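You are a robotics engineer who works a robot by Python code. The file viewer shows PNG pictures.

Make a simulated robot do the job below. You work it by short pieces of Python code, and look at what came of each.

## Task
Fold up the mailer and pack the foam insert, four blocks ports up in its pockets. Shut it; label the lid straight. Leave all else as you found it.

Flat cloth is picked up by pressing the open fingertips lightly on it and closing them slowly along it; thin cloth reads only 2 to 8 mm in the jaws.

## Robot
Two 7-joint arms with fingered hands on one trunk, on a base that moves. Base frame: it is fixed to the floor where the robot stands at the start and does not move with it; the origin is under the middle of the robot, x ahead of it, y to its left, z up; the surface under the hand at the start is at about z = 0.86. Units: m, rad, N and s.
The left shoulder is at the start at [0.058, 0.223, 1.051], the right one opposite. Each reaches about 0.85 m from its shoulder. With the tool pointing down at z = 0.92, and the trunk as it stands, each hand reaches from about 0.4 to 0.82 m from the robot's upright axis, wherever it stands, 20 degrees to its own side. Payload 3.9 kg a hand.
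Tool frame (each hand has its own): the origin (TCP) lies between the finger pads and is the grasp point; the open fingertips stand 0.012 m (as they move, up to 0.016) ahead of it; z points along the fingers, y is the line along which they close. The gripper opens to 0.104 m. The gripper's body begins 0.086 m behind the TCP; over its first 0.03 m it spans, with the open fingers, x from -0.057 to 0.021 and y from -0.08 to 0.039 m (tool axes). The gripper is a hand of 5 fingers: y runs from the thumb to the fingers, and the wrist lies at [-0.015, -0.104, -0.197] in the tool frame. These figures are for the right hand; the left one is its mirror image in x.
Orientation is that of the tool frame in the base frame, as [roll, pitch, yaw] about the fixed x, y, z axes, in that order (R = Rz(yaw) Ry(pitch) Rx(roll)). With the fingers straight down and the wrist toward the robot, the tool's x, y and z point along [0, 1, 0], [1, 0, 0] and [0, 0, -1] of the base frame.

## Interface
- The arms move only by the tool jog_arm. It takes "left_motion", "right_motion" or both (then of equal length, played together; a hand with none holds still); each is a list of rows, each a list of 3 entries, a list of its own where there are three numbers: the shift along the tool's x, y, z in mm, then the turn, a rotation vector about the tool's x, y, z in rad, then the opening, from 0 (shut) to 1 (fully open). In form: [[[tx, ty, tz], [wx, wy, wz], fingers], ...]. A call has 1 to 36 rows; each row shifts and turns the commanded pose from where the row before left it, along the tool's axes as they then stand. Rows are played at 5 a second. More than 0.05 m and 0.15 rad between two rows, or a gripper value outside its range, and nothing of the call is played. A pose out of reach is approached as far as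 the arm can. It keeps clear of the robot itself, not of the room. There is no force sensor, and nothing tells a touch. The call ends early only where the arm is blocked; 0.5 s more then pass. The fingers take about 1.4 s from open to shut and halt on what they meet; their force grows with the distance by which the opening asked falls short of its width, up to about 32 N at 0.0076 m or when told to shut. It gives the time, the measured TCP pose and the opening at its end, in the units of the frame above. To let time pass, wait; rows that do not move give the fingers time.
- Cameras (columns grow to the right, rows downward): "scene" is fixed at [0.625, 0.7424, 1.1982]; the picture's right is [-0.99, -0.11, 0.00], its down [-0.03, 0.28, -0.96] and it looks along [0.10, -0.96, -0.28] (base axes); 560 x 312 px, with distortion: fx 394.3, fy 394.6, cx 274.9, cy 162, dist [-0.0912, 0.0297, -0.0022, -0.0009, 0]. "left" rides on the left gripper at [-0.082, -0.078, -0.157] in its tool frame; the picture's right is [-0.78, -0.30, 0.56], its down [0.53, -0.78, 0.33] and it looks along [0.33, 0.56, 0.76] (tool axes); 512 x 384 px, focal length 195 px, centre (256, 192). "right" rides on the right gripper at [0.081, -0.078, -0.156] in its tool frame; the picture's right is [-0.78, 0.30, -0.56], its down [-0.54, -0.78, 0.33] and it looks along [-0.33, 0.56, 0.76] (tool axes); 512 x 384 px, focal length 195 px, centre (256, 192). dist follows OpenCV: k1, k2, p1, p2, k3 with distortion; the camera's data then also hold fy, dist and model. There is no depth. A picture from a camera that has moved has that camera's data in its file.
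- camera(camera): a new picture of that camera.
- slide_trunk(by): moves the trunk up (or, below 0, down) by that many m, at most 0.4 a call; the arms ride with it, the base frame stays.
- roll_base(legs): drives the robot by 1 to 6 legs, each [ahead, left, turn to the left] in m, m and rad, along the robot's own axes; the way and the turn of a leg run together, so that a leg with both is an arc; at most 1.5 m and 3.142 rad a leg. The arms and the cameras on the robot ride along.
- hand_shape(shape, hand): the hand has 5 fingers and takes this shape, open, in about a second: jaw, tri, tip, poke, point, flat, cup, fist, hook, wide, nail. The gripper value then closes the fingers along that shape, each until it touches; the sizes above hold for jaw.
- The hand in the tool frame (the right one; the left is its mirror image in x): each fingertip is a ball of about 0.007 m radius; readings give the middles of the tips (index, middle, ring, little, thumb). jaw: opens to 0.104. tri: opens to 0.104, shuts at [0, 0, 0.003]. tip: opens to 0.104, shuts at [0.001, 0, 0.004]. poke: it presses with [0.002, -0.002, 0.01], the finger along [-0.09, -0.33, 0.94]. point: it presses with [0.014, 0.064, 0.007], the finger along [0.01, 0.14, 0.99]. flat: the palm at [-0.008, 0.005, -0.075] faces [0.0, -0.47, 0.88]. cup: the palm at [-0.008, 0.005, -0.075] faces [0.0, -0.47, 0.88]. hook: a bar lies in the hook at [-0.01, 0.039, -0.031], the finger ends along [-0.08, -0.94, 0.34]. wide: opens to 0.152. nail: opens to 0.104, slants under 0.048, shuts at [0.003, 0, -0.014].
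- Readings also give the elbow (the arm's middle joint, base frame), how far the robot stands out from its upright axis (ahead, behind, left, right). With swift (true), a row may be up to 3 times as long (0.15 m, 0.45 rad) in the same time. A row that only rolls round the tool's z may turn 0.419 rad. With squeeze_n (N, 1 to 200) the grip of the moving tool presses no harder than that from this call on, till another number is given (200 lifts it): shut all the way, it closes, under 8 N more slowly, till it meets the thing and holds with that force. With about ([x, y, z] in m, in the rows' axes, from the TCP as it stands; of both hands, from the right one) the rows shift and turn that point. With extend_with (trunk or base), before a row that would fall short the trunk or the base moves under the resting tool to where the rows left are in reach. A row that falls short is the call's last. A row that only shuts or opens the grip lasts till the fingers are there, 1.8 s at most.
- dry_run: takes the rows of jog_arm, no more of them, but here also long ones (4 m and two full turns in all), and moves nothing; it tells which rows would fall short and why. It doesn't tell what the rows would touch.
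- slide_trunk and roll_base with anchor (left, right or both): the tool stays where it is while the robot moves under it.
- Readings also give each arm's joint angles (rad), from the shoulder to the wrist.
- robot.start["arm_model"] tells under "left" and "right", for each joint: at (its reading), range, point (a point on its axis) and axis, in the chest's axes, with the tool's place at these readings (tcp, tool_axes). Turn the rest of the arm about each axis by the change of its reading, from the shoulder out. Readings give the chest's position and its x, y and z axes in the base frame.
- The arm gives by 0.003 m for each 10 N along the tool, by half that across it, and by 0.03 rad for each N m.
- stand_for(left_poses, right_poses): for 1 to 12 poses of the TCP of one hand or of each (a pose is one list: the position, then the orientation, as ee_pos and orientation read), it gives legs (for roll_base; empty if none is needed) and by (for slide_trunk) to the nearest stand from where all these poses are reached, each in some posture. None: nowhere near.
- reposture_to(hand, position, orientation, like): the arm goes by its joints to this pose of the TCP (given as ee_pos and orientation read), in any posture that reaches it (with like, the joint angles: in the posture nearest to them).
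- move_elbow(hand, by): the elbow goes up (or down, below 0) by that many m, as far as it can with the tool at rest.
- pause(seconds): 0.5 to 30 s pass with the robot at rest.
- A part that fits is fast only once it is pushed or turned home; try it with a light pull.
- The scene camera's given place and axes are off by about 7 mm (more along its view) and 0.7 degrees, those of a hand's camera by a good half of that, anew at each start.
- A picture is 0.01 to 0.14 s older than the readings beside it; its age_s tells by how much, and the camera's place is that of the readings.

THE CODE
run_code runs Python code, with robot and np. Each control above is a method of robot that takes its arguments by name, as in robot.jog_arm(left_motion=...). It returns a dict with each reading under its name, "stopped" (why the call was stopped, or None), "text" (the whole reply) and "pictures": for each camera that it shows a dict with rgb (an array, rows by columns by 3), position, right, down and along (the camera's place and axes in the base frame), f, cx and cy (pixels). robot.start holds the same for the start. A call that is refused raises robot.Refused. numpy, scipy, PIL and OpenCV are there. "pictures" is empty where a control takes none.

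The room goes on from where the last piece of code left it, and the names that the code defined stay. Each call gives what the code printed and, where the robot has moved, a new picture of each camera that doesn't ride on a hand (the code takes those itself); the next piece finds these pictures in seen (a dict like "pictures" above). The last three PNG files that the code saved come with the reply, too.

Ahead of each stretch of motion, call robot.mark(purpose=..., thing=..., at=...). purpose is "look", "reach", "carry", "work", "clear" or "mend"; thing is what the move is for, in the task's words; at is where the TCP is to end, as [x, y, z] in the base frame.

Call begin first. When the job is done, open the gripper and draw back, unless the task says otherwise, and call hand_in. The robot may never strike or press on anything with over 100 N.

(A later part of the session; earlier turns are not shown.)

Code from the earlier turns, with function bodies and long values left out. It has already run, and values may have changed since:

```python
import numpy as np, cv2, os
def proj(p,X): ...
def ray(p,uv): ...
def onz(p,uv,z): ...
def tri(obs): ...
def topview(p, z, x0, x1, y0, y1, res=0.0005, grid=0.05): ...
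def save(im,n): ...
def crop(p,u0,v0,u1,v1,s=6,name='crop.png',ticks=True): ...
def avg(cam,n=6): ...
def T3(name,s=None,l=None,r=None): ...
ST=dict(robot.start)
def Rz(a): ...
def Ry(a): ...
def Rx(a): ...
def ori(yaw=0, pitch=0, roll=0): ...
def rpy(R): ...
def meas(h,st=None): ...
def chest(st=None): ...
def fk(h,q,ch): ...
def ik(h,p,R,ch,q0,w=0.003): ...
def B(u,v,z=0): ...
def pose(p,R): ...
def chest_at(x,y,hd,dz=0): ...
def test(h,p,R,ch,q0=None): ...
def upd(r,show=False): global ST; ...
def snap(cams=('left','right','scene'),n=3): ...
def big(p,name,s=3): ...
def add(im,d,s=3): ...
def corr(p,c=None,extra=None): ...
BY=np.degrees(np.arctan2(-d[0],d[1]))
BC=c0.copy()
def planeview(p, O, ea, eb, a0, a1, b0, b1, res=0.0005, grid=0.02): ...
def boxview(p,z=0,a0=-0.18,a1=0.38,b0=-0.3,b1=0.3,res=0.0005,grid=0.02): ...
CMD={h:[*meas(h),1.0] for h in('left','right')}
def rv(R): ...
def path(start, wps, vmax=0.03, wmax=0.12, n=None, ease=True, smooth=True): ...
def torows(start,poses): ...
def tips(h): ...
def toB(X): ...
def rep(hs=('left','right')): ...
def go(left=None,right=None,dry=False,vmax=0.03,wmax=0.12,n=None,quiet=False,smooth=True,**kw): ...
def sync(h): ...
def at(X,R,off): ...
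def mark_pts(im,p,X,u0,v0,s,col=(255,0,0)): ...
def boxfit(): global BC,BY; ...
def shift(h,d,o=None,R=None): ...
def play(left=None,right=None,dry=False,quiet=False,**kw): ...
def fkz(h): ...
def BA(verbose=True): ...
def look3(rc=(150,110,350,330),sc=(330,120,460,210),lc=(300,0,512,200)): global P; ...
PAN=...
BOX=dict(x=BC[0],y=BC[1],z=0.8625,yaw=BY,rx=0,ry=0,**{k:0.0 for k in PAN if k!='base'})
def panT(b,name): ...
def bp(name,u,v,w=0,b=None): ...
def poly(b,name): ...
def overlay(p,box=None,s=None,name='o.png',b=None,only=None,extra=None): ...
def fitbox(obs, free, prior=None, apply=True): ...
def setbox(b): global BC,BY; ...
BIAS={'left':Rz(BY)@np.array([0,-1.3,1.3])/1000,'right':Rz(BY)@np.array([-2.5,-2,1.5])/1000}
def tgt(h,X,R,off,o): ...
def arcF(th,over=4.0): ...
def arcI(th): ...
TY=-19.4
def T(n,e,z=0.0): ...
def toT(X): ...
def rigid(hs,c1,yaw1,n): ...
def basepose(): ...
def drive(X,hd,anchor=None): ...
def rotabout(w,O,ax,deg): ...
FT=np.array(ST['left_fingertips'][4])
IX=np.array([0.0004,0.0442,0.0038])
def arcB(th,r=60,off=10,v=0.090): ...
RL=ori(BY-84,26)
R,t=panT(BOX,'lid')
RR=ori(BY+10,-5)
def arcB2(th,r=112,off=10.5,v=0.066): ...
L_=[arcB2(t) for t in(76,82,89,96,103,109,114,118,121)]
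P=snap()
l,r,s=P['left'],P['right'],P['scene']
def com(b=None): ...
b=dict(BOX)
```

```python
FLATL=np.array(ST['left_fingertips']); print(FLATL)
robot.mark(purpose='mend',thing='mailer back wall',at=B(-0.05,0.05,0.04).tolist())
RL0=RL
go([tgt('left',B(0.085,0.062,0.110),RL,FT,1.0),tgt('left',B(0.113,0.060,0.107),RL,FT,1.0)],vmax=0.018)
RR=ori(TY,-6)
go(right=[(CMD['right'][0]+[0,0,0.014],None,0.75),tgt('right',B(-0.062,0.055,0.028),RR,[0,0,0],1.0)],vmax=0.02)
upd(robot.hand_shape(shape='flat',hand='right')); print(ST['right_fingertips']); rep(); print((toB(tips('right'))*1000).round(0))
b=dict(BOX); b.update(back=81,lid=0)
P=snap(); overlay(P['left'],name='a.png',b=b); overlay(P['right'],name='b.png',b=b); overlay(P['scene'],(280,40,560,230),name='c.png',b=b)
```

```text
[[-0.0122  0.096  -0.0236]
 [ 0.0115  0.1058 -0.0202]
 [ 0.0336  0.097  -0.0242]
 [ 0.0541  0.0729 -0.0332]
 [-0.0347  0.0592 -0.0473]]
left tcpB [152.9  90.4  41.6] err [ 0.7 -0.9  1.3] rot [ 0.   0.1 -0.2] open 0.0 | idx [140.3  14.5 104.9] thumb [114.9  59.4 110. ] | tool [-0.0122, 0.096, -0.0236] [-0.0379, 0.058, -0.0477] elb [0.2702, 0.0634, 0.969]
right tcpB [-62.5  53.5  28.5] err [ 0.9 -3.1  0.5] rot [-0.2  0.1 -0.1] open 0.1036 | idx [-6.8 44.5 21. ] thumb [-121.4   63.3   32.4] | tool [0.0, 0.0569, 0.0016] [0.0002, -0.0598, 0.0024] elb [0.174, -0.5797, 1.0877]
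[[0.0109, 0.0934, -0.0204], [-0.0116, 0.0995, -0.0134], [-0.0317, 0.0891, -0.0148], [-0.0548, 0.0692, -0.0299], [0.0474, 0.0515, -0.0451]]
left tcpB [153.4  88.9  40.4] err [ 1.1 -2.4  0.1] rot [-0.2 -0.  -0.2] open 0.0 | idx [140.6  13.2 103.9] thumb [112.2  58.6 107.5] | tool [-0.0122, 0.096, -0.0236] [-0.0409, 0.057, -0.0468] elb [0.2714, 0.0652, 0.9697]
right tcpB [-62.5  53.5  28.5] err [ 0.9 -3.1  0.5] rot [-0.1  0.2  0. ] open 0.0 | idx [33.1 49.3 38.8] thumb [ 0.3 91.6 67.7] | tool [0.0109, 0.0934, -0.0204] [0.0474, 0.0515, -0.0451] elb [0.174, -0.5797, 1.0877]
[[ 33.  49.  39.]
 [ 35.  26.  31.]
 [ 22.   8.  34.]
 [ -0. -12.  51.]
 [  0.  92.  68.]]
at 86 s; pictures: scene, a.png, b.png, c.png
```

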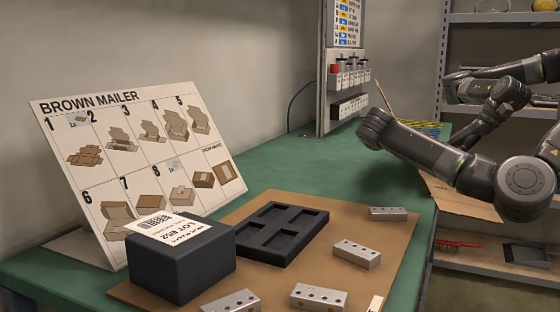

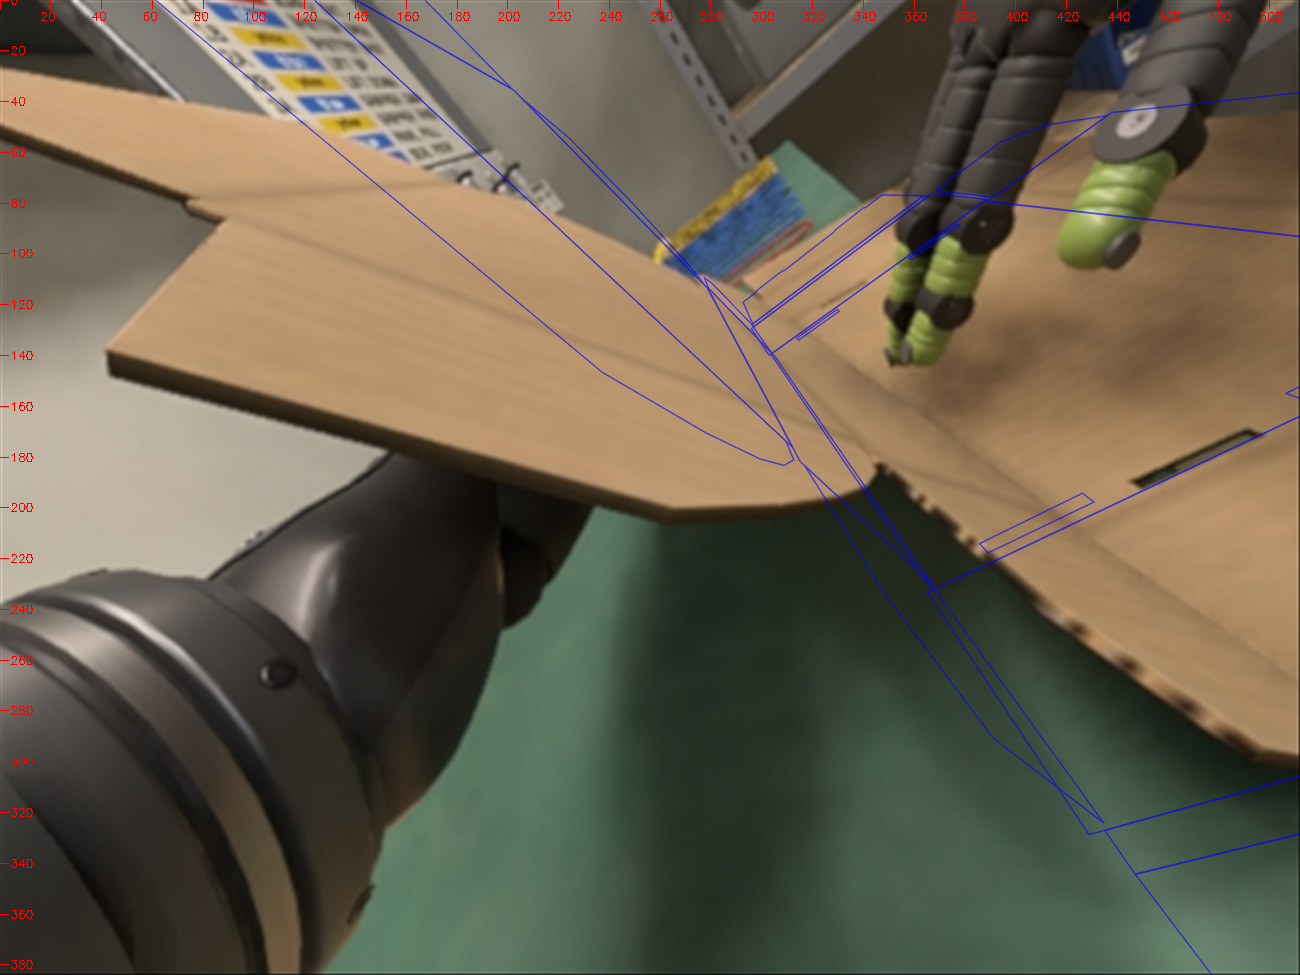

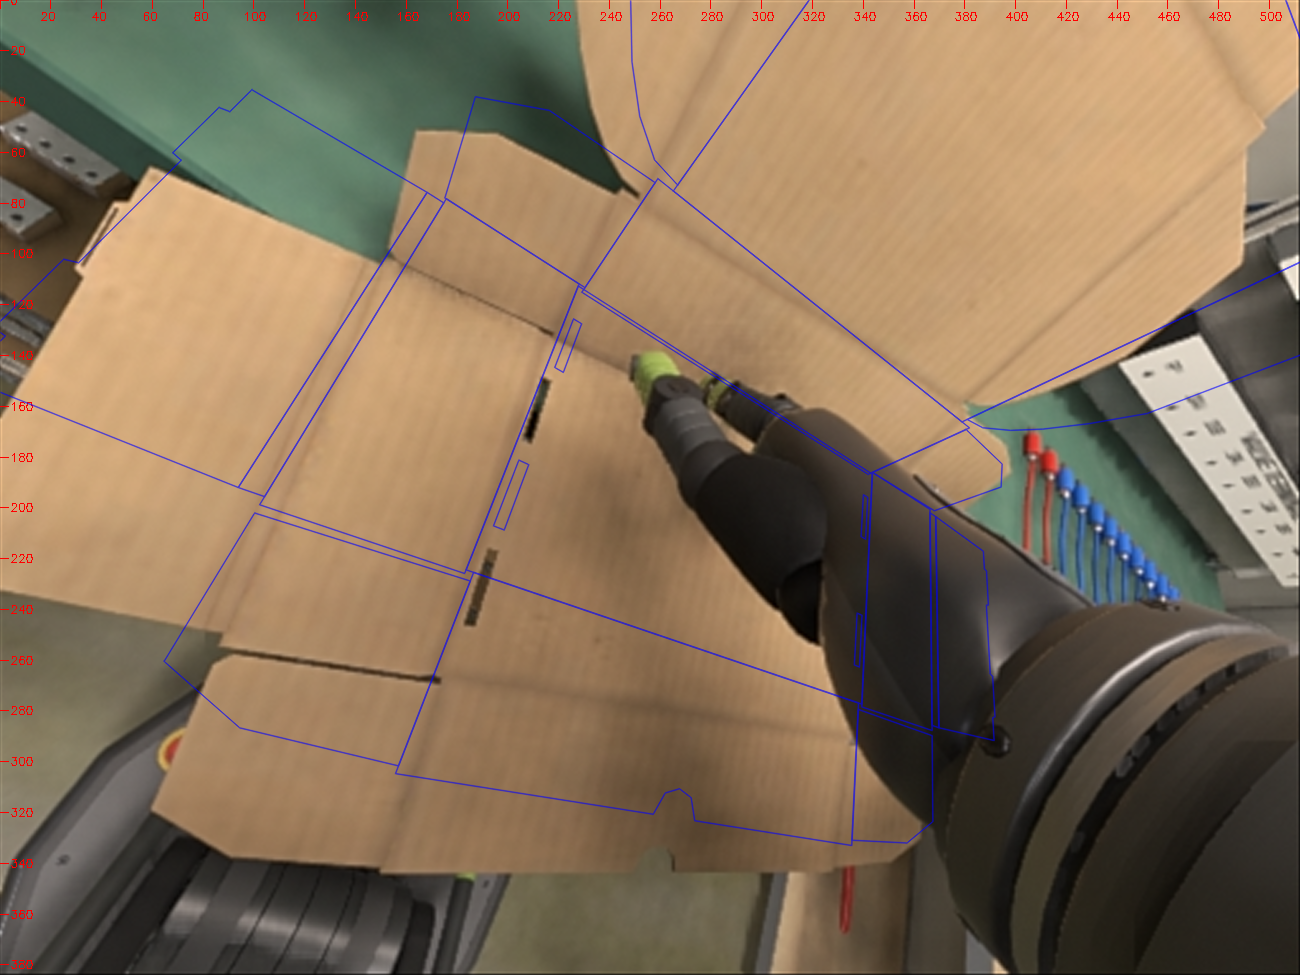

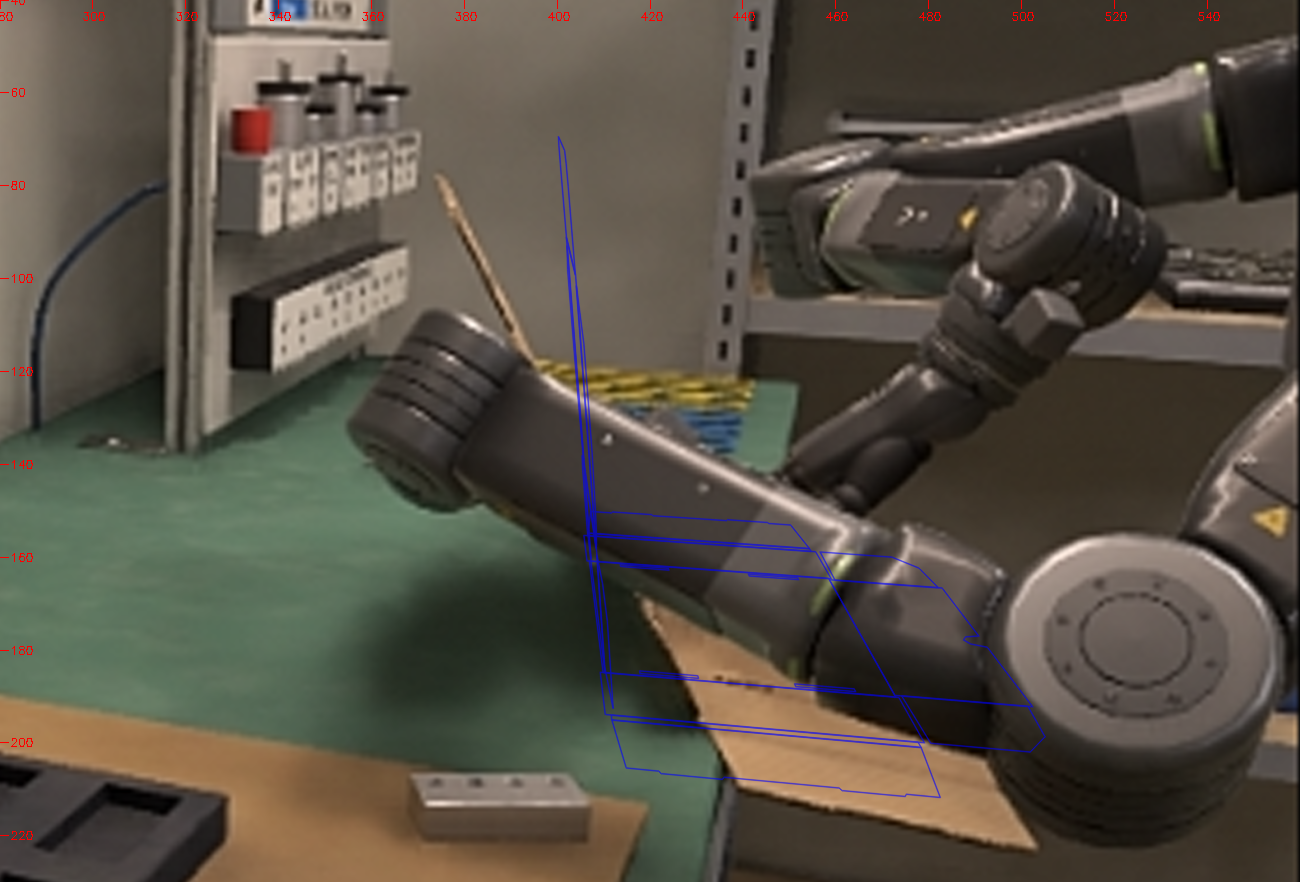

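```python
l,r,s=P['left'],P['right'],P['scene']
BOX.update(back=58,lid=0,x=BOX['x']-0.03,yaw=-3)
fitbox([(l,'base',41,112,471.5,181),(l,'earBL',128,187,494,296),(l,'lid',147,110,346,183),(l,'wingL',268,167,42,138),(l,'lid',295.5,107,74,79),(l,'wingL',212,167,262,201),
 (r,'base',-41,112,189,231.5),(r,'base',41,112,211.5,161.5),(r,'inL',71,261,59.5,66.5),(r,'base',-78.5,116,173,268),(r,'sideL',-78,187,86.5,254.5),(r,'earFL',-128,187,60,319),(r,'front',-146.3,115,150,344),(r,'earBL',128,187,163.5,52),(r,'lid',147,110,251,77),(r,'base',78.5,116,217,131),
 (r,'lid',295.5,-107,498,50),(r,'wingR',268,-167,488,104),(r,'lid',147,-110,380,158),(r,'front',-146.3,-11,265.5,343.5),
 (s,'inL',-71,261,502.5,222.5)],['x','y','z','yaw','rx','ry','back','lid','earBL','wingL'])
print('centre',toT(np.array([BOX['x'],BOX['y'],BOX['z']])),'com',toT(com()))
for k,u,v in(('base',76.5,118),('base',76.5,-118),('inL',71,261),('inR',71,-261),('base',-76.5,118),('base',-76.5,-118),('earBL',81,187),('earBR',81,-187)): print(k,u,v,(toT(bp(k,u,v))*1000).round(0))
R,t=panT(BOX,'lid'); print('left tips in lid frame',((tips('left')-t)@R*1000).round(0))
R,t=panT(BOX,'base'); print('right tips in base frame',((tips('right')-t)@R*1000).round(0))
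overlay(P['left'],name='a.png'); overlay(P['right'],name='b.png'); overlay(P['scene'],(280,40,560,230),name='c.png')
```

```text
{'x': np.float64(0.2588), 'y': np.float64(-0.3494), 'z': np.float64(0.8589), 'yaw': np.float64(-5.2), 'rx': np.float64(-2.6), 'ry': np.float64(-9.5), 'back': np.float64(48.8), 'lid': np.float64(3.6), 'earBL': np.float64(1.8), 'wingL': np.float64(1.5)} res [[-2.2, 0.6], [-0.5, -0.8], [-6.1, -3.0], [-4.2, -0.2], [-0.7, -0.1], [1.0, 1.4], [-0.4, 0.4], [-0.7, 0.1], [0.8, 1.3], [-0.1, 0.1], [1.0, 0.1], [-0.1, -0.1], [-0.5, 0.7], [0.6, 0.6], [-2.8, 0.9], [-0.4, 1.0], [-1.8, 1.7], [-0.3, -0.2], [-1.6, 1.6], [-0.8, 0.9], [1.7, 1.1]]
centre [ 0.360143   -0.24359728 -0.00358342] com [ 0.40518726 -0.23012484  0.04890111]
base 76.5 118 [ 405. -111.    4.]
base 76.5 -118 [ 461. -340.   14.]
inL 71 261 [366.  27.  -4.]
inR 71 -261 [ 490. -480.   20.]
base -76.5 118 [ 259. -148.  -22.]
base -76.5 -118 [ 315. -377.  -11.]
earBL 81 187 [388. -44.   5.]
earBR 81 -187 [ 479. -406.   21.]
left tips in lid frame [[206.  -5. -36.]
 [218. -18. -56.]
 [228. -10. -76.]
 [238.  14. -96.]
 [200.  42. -12.]]
right tips in base frame [[ 74.  42.  33.]
 [ 72.  19.  24.]
 [ 58.   2.  28.]
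 [ 38. -17.  48.]
 [ 50.  86.  68.]]
at 86 s; pictures: a.png, b.png, c.png
```

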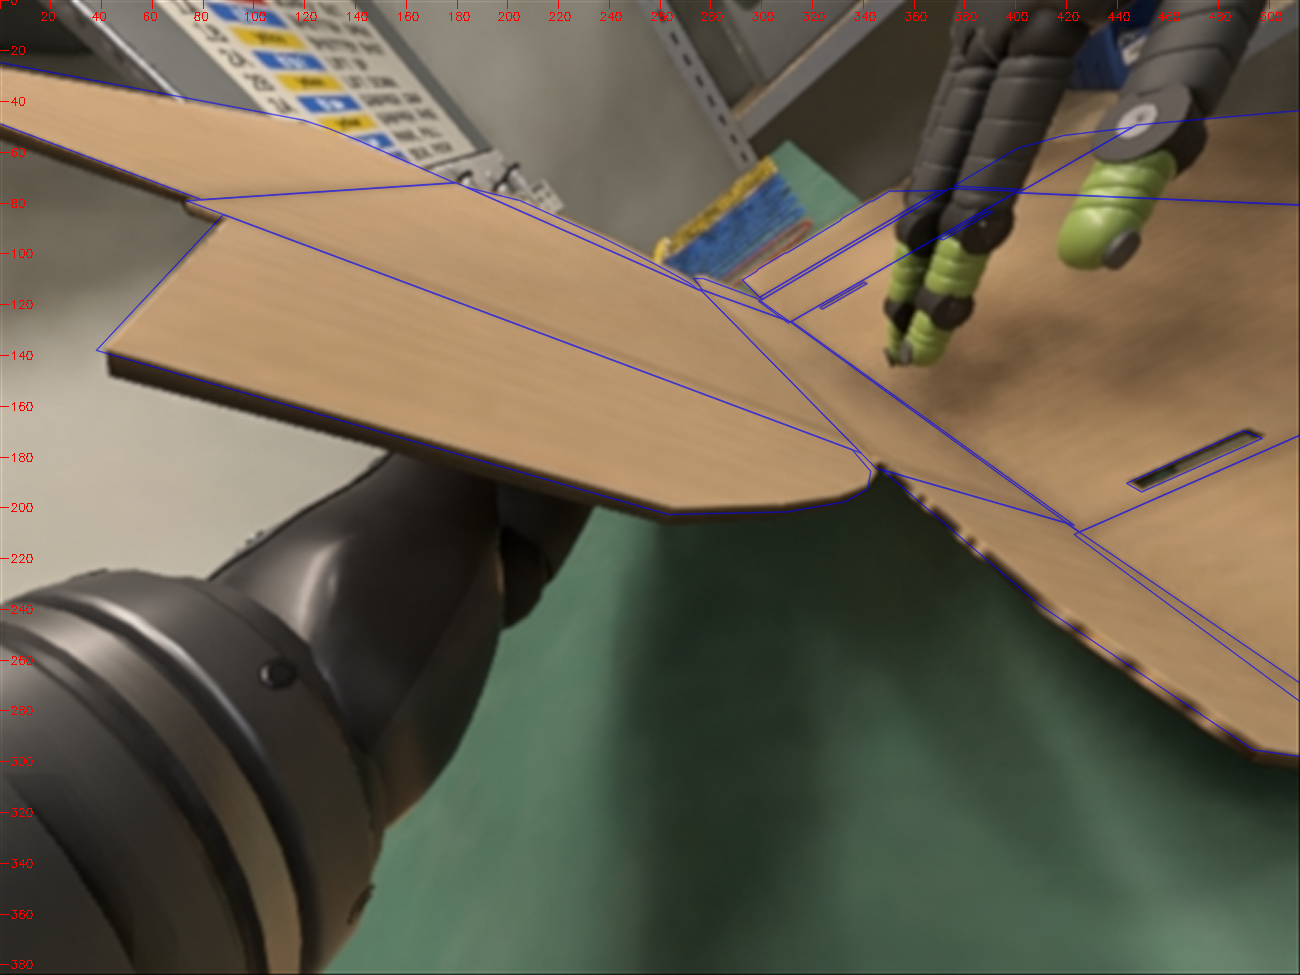

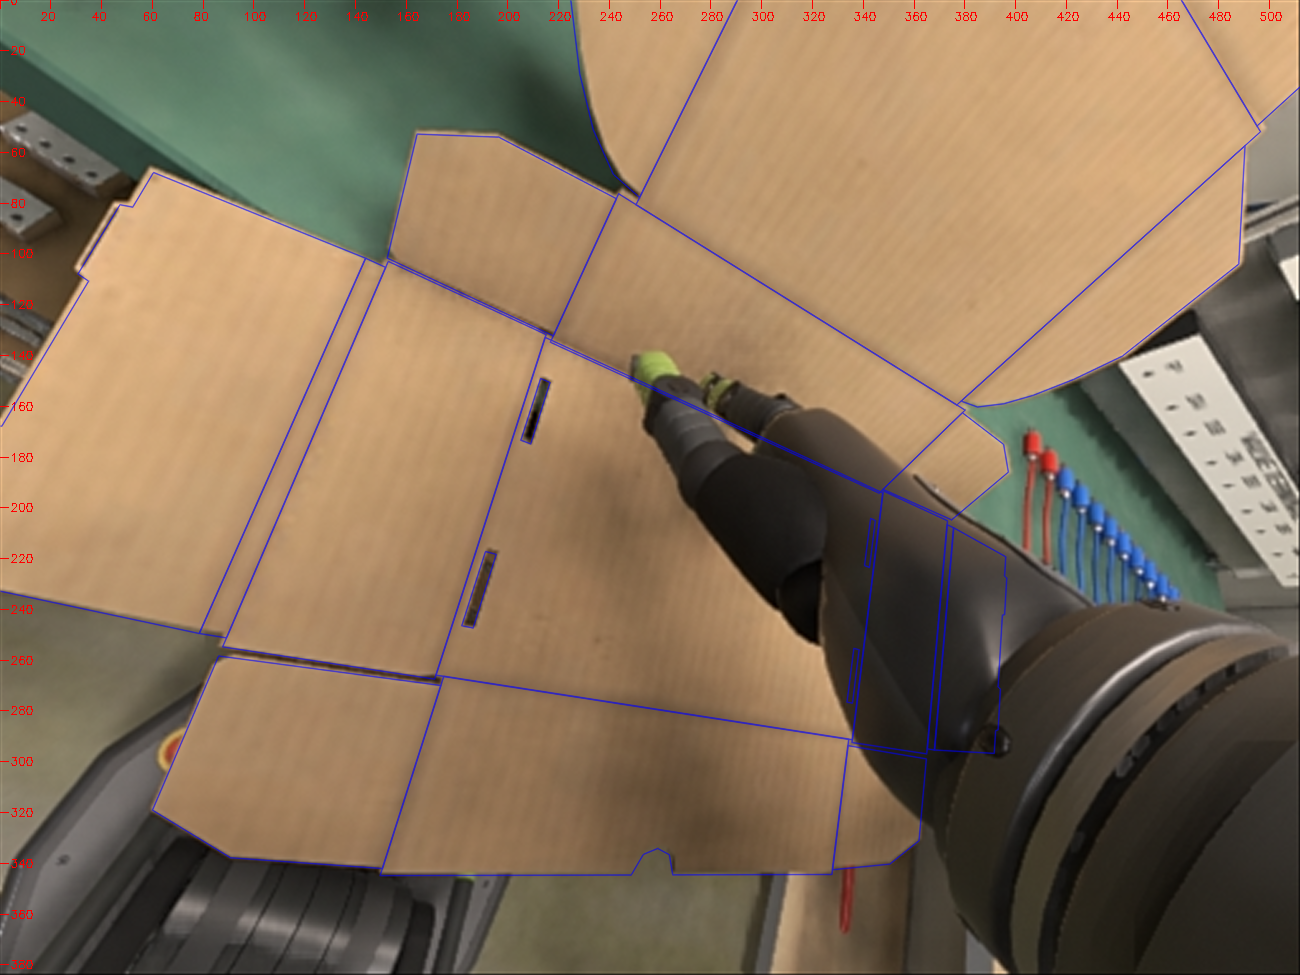

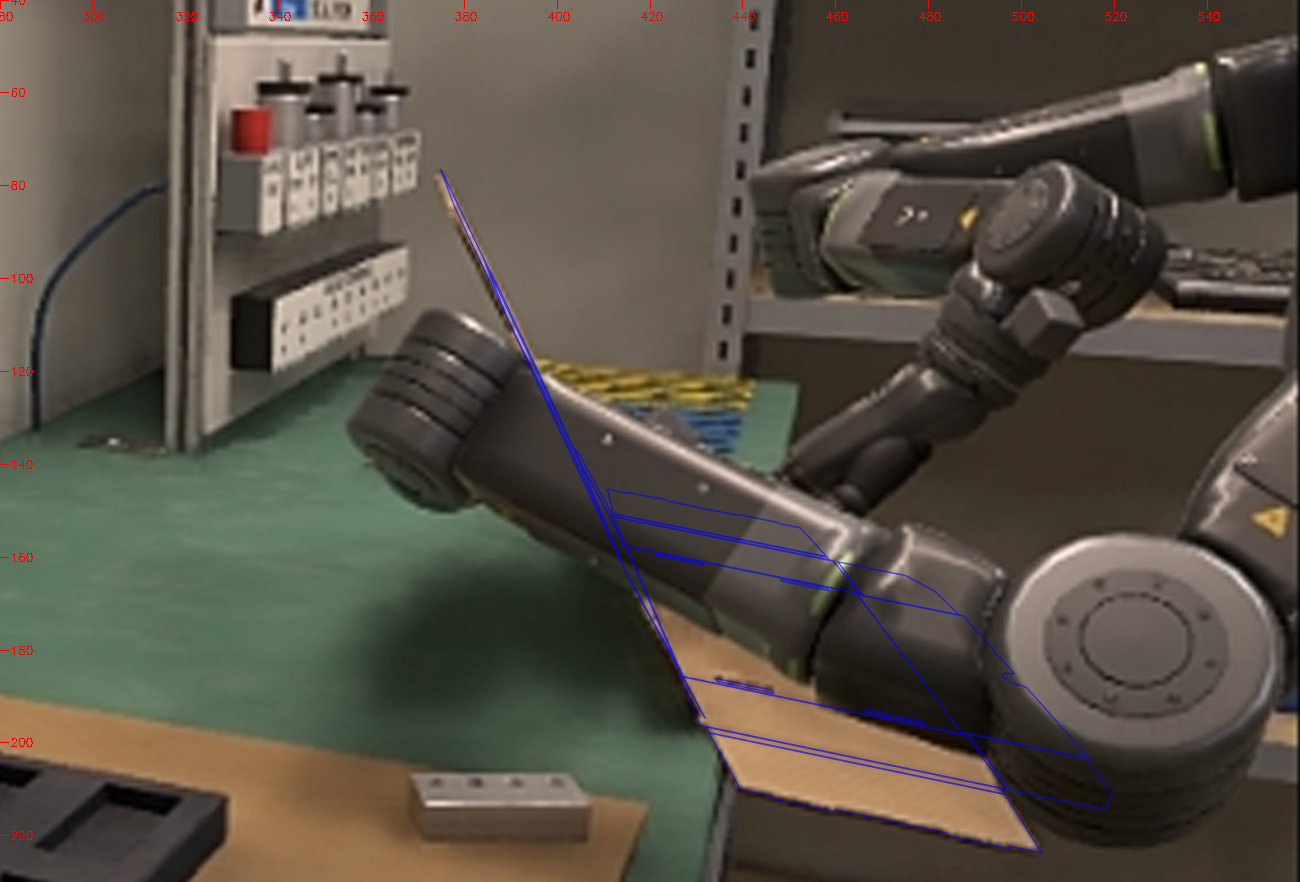

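```python
MF=np.array([-0.0115,0.1058,-0.0202])
BOX.update(rx=0,ry=0,z=0.8625,lid=0,earBL=0,wingL=0,back=50); setbox({})
RL=ori(TY-77,23); RR=ori(BY,-4)
wl=[tgt('left',T(0.53,-0.168,0.085),ori(TY-76,25),FT,1.0),tgt('left',T(0.568,-0.170,0.060),RL,FT,1.0)]
wr=[tgt('right',B(0.072,0.060,0.030),ori(BY-4,-5),MF,1.0),tgt('right',B(0.068,0.072,0.0115),RR,MF,1.0)]
print('mid now',toB(CMD['right'][0]+CMD['right'][1]@MF), 'thumbL',toT(tips('left')[4]))
r=go(wl,wr,dry=True)
if 'every row' in r['text']:
    robot.mark(purpose='mend',thing='mailer blank (push it back onto the bench)',at=wr[-1][0].tolist())
    go(wl,wr,n=9); print((toB(tips('right'))*1000).round(0))
    P=snap(); overlay(P['left'],name='a.png'); overlay(P['right'],name='b.png'); overlay(P['scene'],(280,40,560,230),name='c.png')
```

```text
mid now [0.07325709 0.0220286  0.03703023] thumbL [ 0.49141985 -0.16294564  0.10749574]
4 rows: ['every row is in reach']
left tcpB [261.1  52.6  -4. ] err [ 1.6 -1.7  1.1] rot [-0.1 -0.2  0.3] open 0.0 | idx [247.4 -26.2  55.4] thumb [219.4  19.2  61.3] | tool [-0.0122, 0.096, -0.0236] [-0.0409, 0.057, -0.0468] elb [0.2951, 0.0092, 0.9797]
right tcpB [-41.2  83.5  -1.4] err [-1.  -1.7 -0.1] rot [-0.2  0.   0.2] open 0.0 | idx [53.4 94.7 12.4] thumb [ 18.2 123.7  41.5] | tool [0.0109, 0.0934, -0.0204] [0.0399, 0.0564, -0.0471] elb [0.1834, -0.5655, 1.0949]
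[[ 53.  95.  12.]
 [ 65.  73.  11.]
 [ 57.  50.  17.]
 [ 36.  29.  30.]
 [ 18. 124.  42.]]
at 88 s; pictures: scene, a.png, b.png, c.png
```

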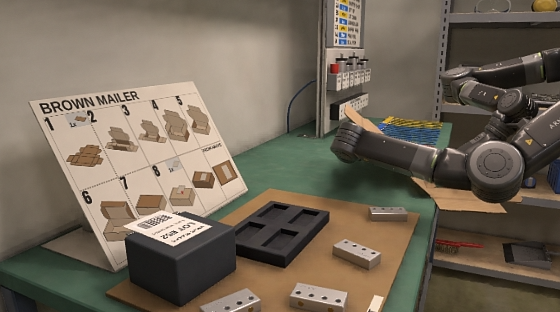

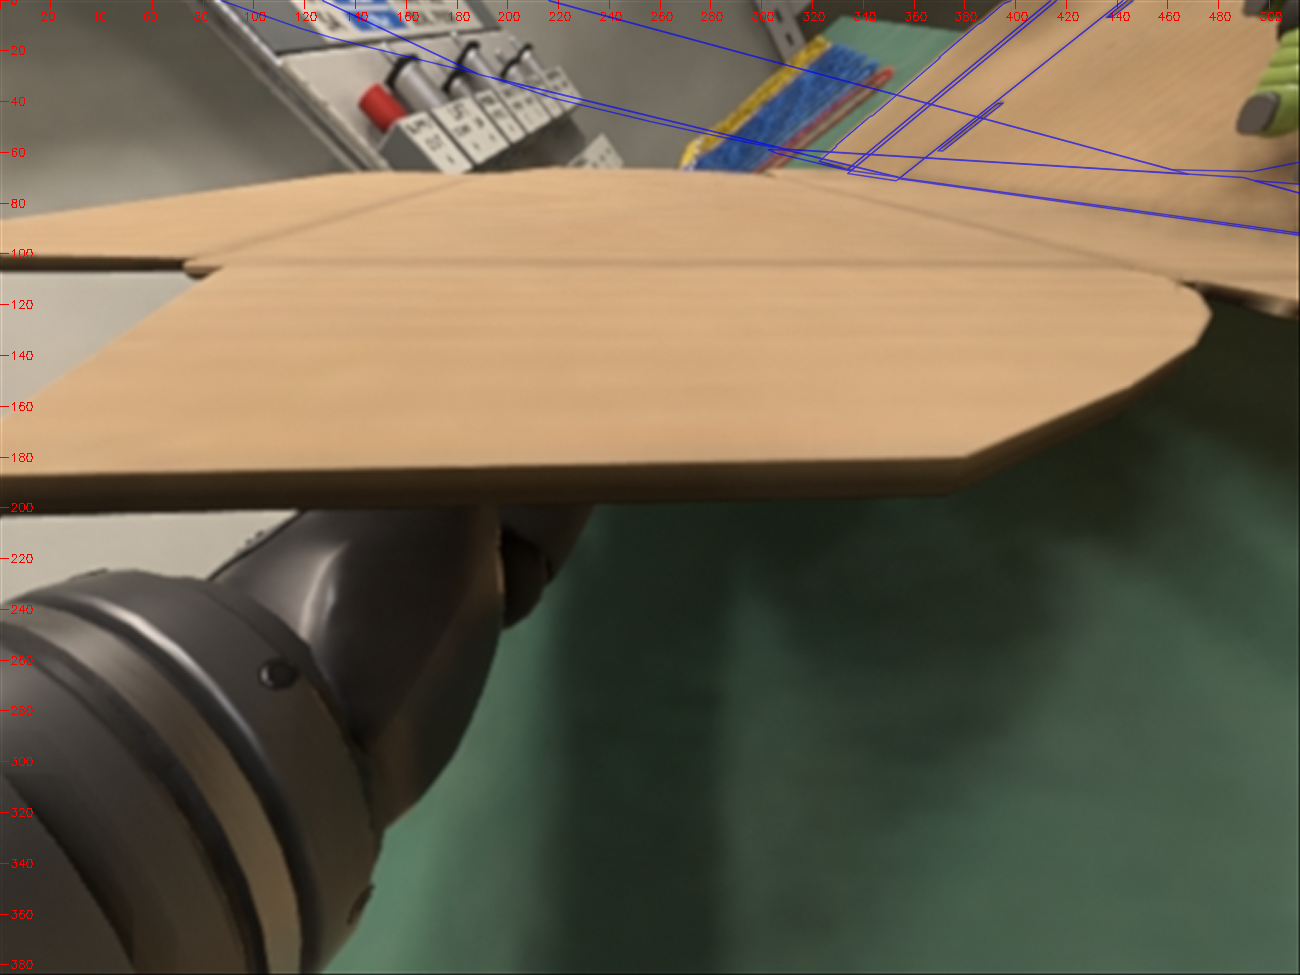

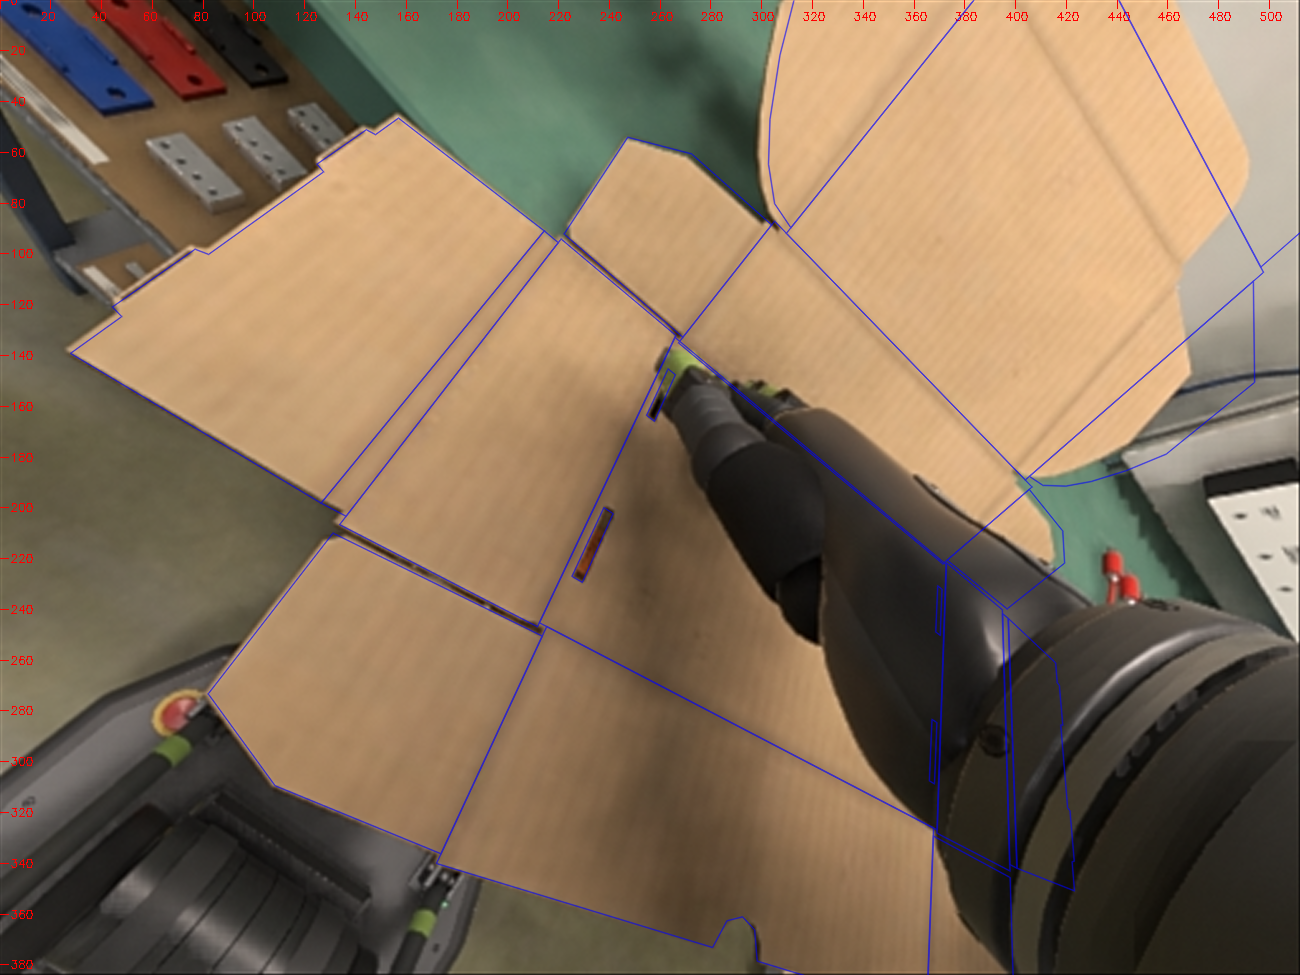

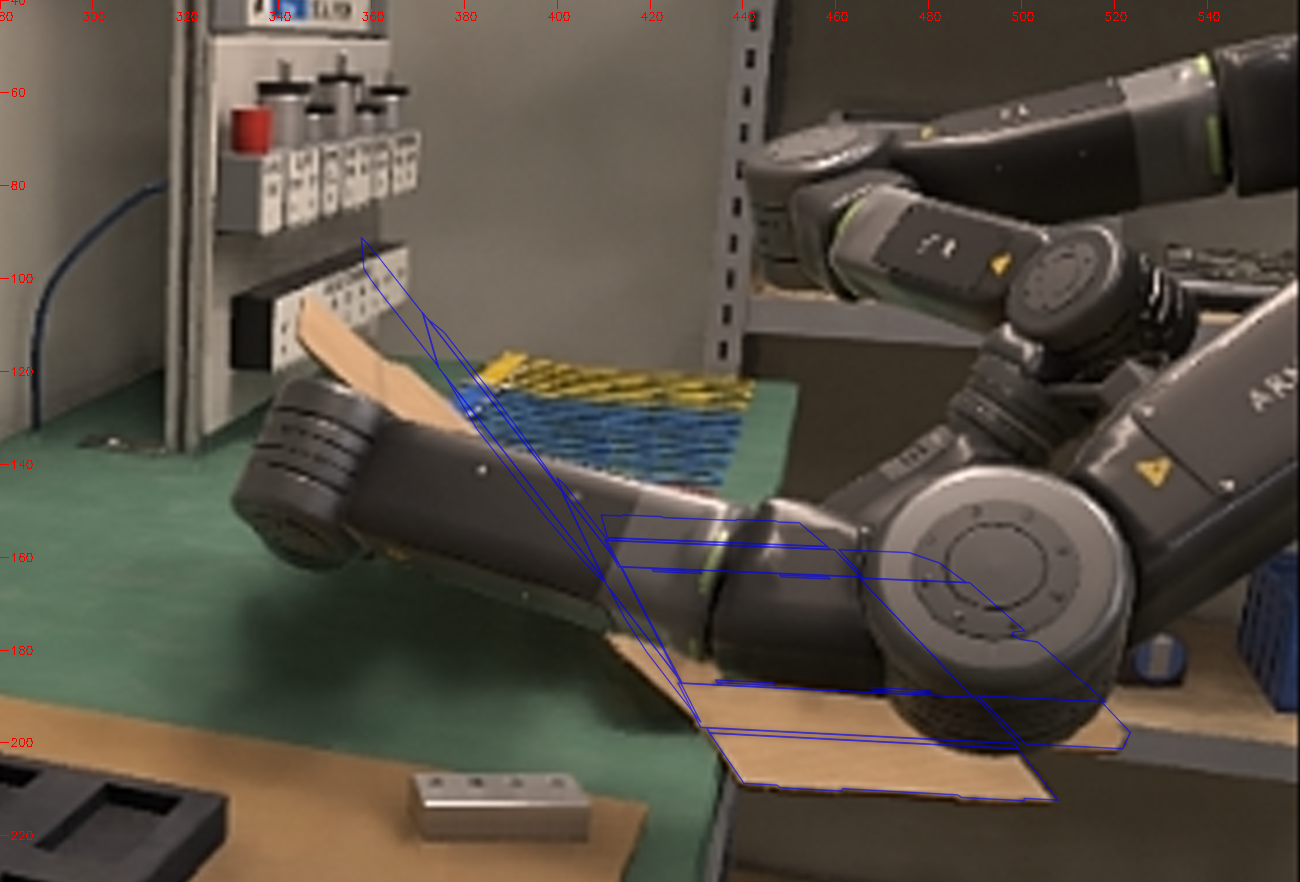

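```python
l,r,s=P['left'],P['right'],P['scene']
fitbox([(l,'lid',147,110,465,111),(l,'lid',295.5,107,73,104),(l,'wingL',212,167,381,180),(l,'lid',295.5,-107,190,68.5),
 (r,'base',-41,112,233.5,214.5),(r,'inL',71,261,157,45),(r,'inL',-71,261,26,138),(r,'base',-78.5,116,214,248),(r,'earFL',-128,187,81,273),(r,'front',-146.3,115,171,340),(r,'earBL',128,187,247,54),(r,'lid',147,110,307,90),(r,'base',78.5,116,268,132),
 (r,'lid',295.5,-107,466,107),(r,'wingR',268,-167,469,147),(r,'lid',147,-110,399,188),
 (s,'inL',-71,261,507.5,212.5),(s,'tuck',357,-92,346,104)],['x','y','yaw','back','lid','earBL','wingL','tuck'])
print('centre',toT(BC),'com',toT(com()))
R,t=panT(BOX,'lid'); print('left tips in lid frame',((tips('left')-t)@R*1000).round(0))
p,Rl=meas('left'); print('back of hand',((p+np.array([[0,0.035,-0.09],[0,-0.02,-0.125],[0,-0.05,-0.145],[-0.02,0.035,-0.09],[0.045,0.02,-0.09]])@Rl.T-t)@R*1000).round(0))
overlay(P['right'],name='b.png')
```

```text
{'x': np.float64(0.2586), 'y': np.float64(-0.3487), 'yaw': np.float64(-5.1), 'back': np.float64(38.3), 'lid': np.float64(2.1), 'earBL': np.float64(5.9), 'wingL': np.float64(2.1), 'tuck': np.float64(-1.1)} res [[-14.6, -1.8], [-2.9, -0.3], [-0.7, -0.2], [1.2, 0.6], [-0.6, -0.6], [-1.3, 1.0], [-0.3, 1.0], [-1.6, 0.4], [-0.7, 0.6], [-0.3, 0.4], [-0.1, -0.1], [-3.7, 0.2], [-1.2, 0.5], [-1.9, 0.5], [-2.0, -0.5], [-1.6, -1.9], [0.6, -0.2], [-0.4, -0.3]]
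centre [ 0.35970526 -0.24301148  0.        ] com [ 0.42087818 -0.22744963  0.03614745]
left tips in lid frame [[ 244.  -27.  -66.]
 [ 262.  -38.  -81.]
 [ 279.  -29.  -95.]
 [ 294.   -3. -109.]
 [ 226.   18.  -44.]]
back of hand [[278.  55. -47.]
 [286. 119. -39.]
 [290. 155. -35.]
 [263.  55. -34.]
 [309.  68. -80.]]
at 88 s; pictures: b.png
```

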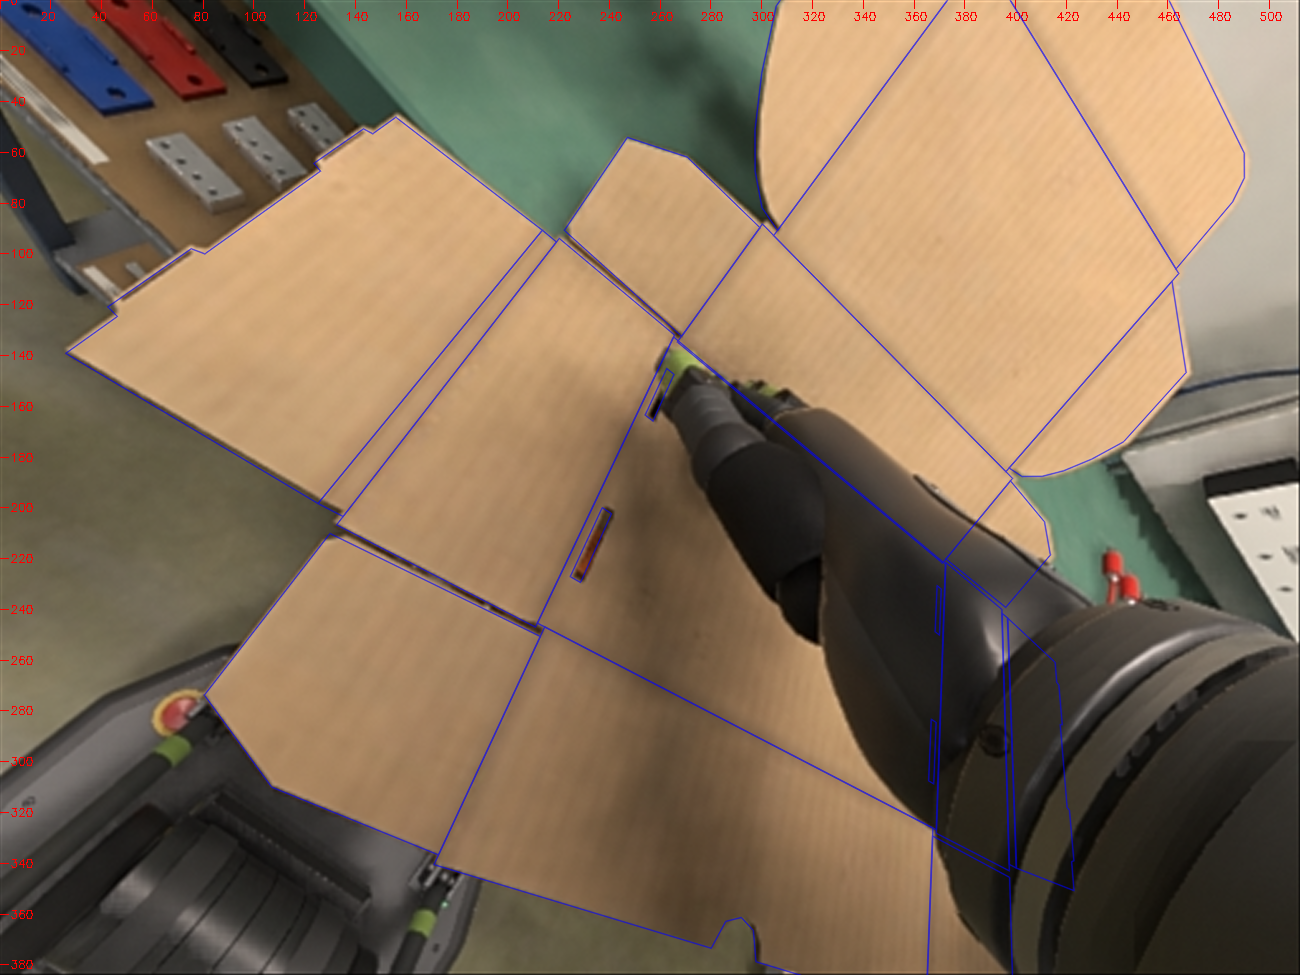

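```python
Pa=P
upd(robot.pause(seconds=3)); P=snap()
for c in P: 
    a=cv2.cvtColor(Pa[c]['rgb'],cv2.COLOR_RGB2GRAY).astype(np.float32); b_=cv2.cvtColor(P[c]['rgb'],cv2.COLOR_RGB2GRAY).astype(np.float32)
    print(c,np.abs(a-b_).mean(),np.abs(a-b_).max())
overlay(P['right'],name='b.png'); overlay(P['left'],name='a.png')
```

```text
left 2.445409 100.0
right 1.8585205 115.0
scene 1.2541896 154.0
at 91 s; pictures: scene, b.png, a.png
```

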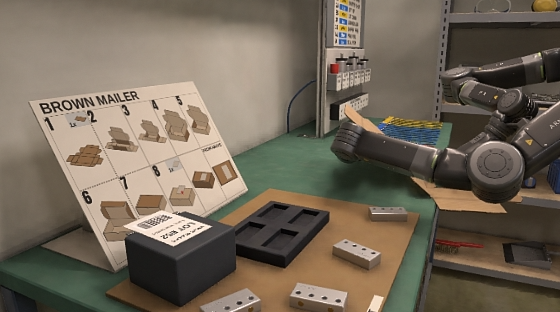

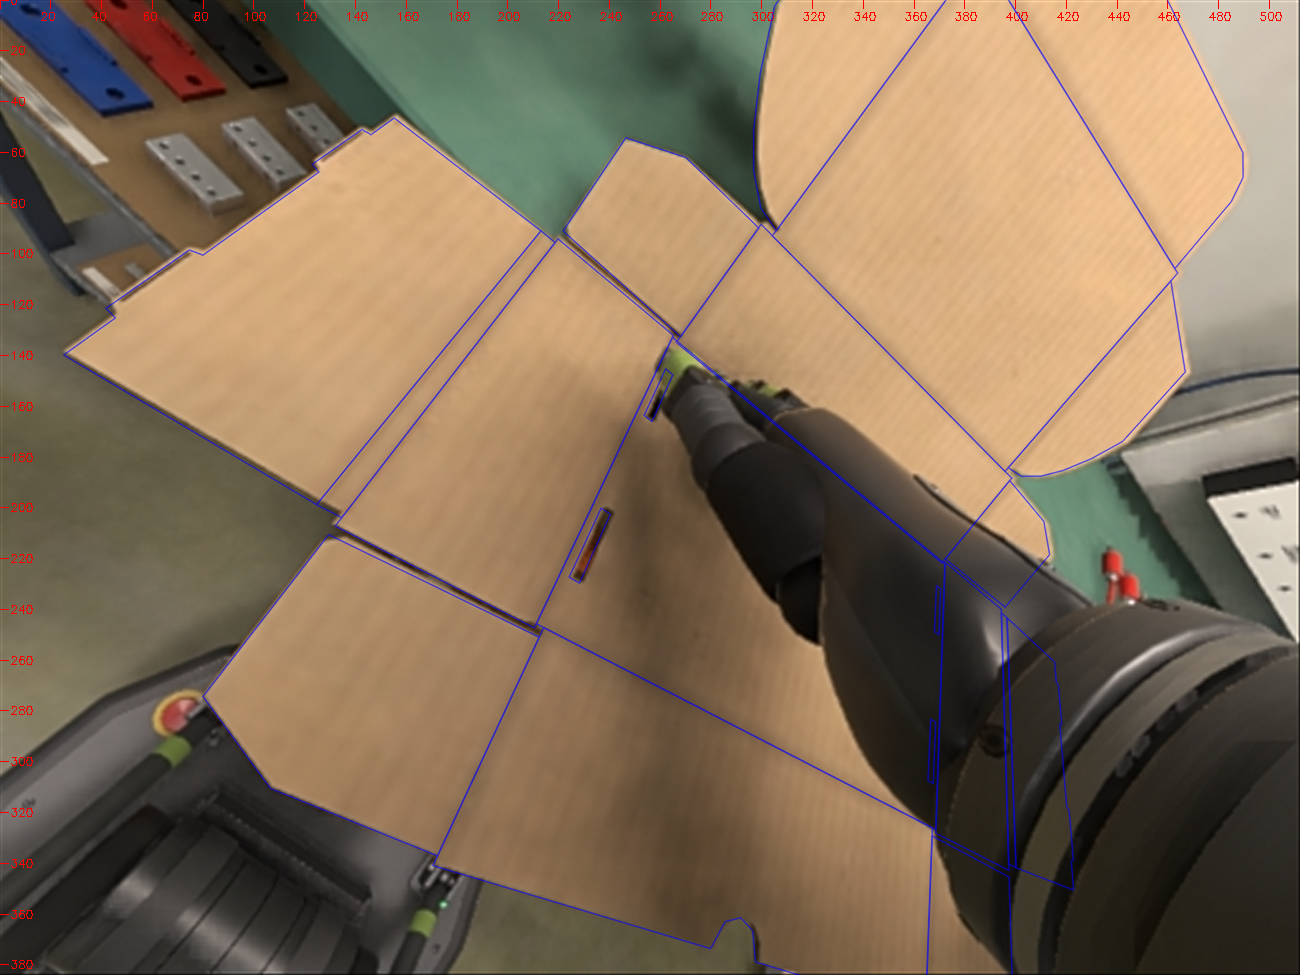

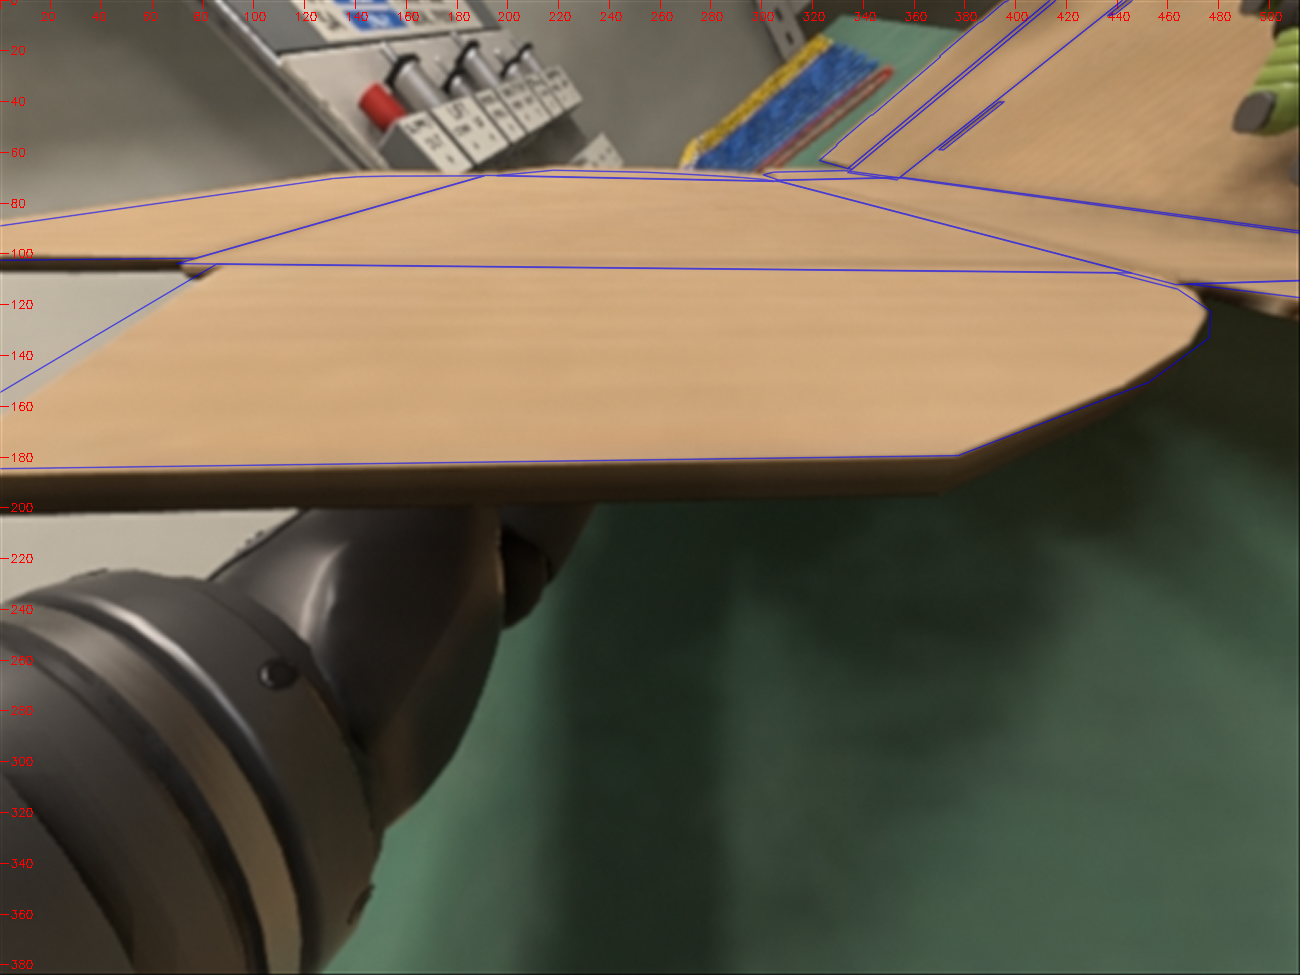

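```python
BIAS['right']=Rz(BY)@np.array([0.3,-2.0,0])/1000
MF=np.array(ST['right_fingertips'][1]); print(ST['right_fingertips'])
RR=ori(TY,-6)
robot.mark(purpose='carry',thing='mailer blank (back onto the bench)',at=tgt('right',T(0.487,-0.168,0.008),RR,MF,1.0)[0].tolist())
go(right=[tgt('right',B(0.073,0.073,0.0078),ori(BY-1,-6),MF,1.0),tgt('right',T(0.487,-0.168,0.0078),RR,MF,1.0)],vmax=0.009)
b=dict(BOX); c=T(0.413,-0.241); b.update(x=c[0],y=c[1],yaw=TY,back=44)
P=snap(); overlay(P['left'],name='a.png',b=b); overlay(P['right'],name='b.png',b=b); overlay(P['scene'],(280,40,560,230),name='c.png',b=b)
```

```text
[[0.0111, 0.0933, -0.0213], [-0.0112, 0.1051, -0.0196], [-0.0339, 0.097, -0.0246], [-0.055, 0.0748, -0.0363], [0.0399, 0.0564, -0.0471]]
right tcpB [41.1 78.  -0.5] err [ 0.1 -2.5  0.2] rot [-0.  -0.3 -0.2] open 0.0 | idx [135.9  65.   11.4] thumb [110.  101.4  40.8] | tool [0.0111, 0.0933, -0.0213] [0.0399, 0.0564, -0.0471] elb [0.1836, -0.5604, 1.0953]
at 94 s; pictures: scene, a.png, b.png, c.png
```

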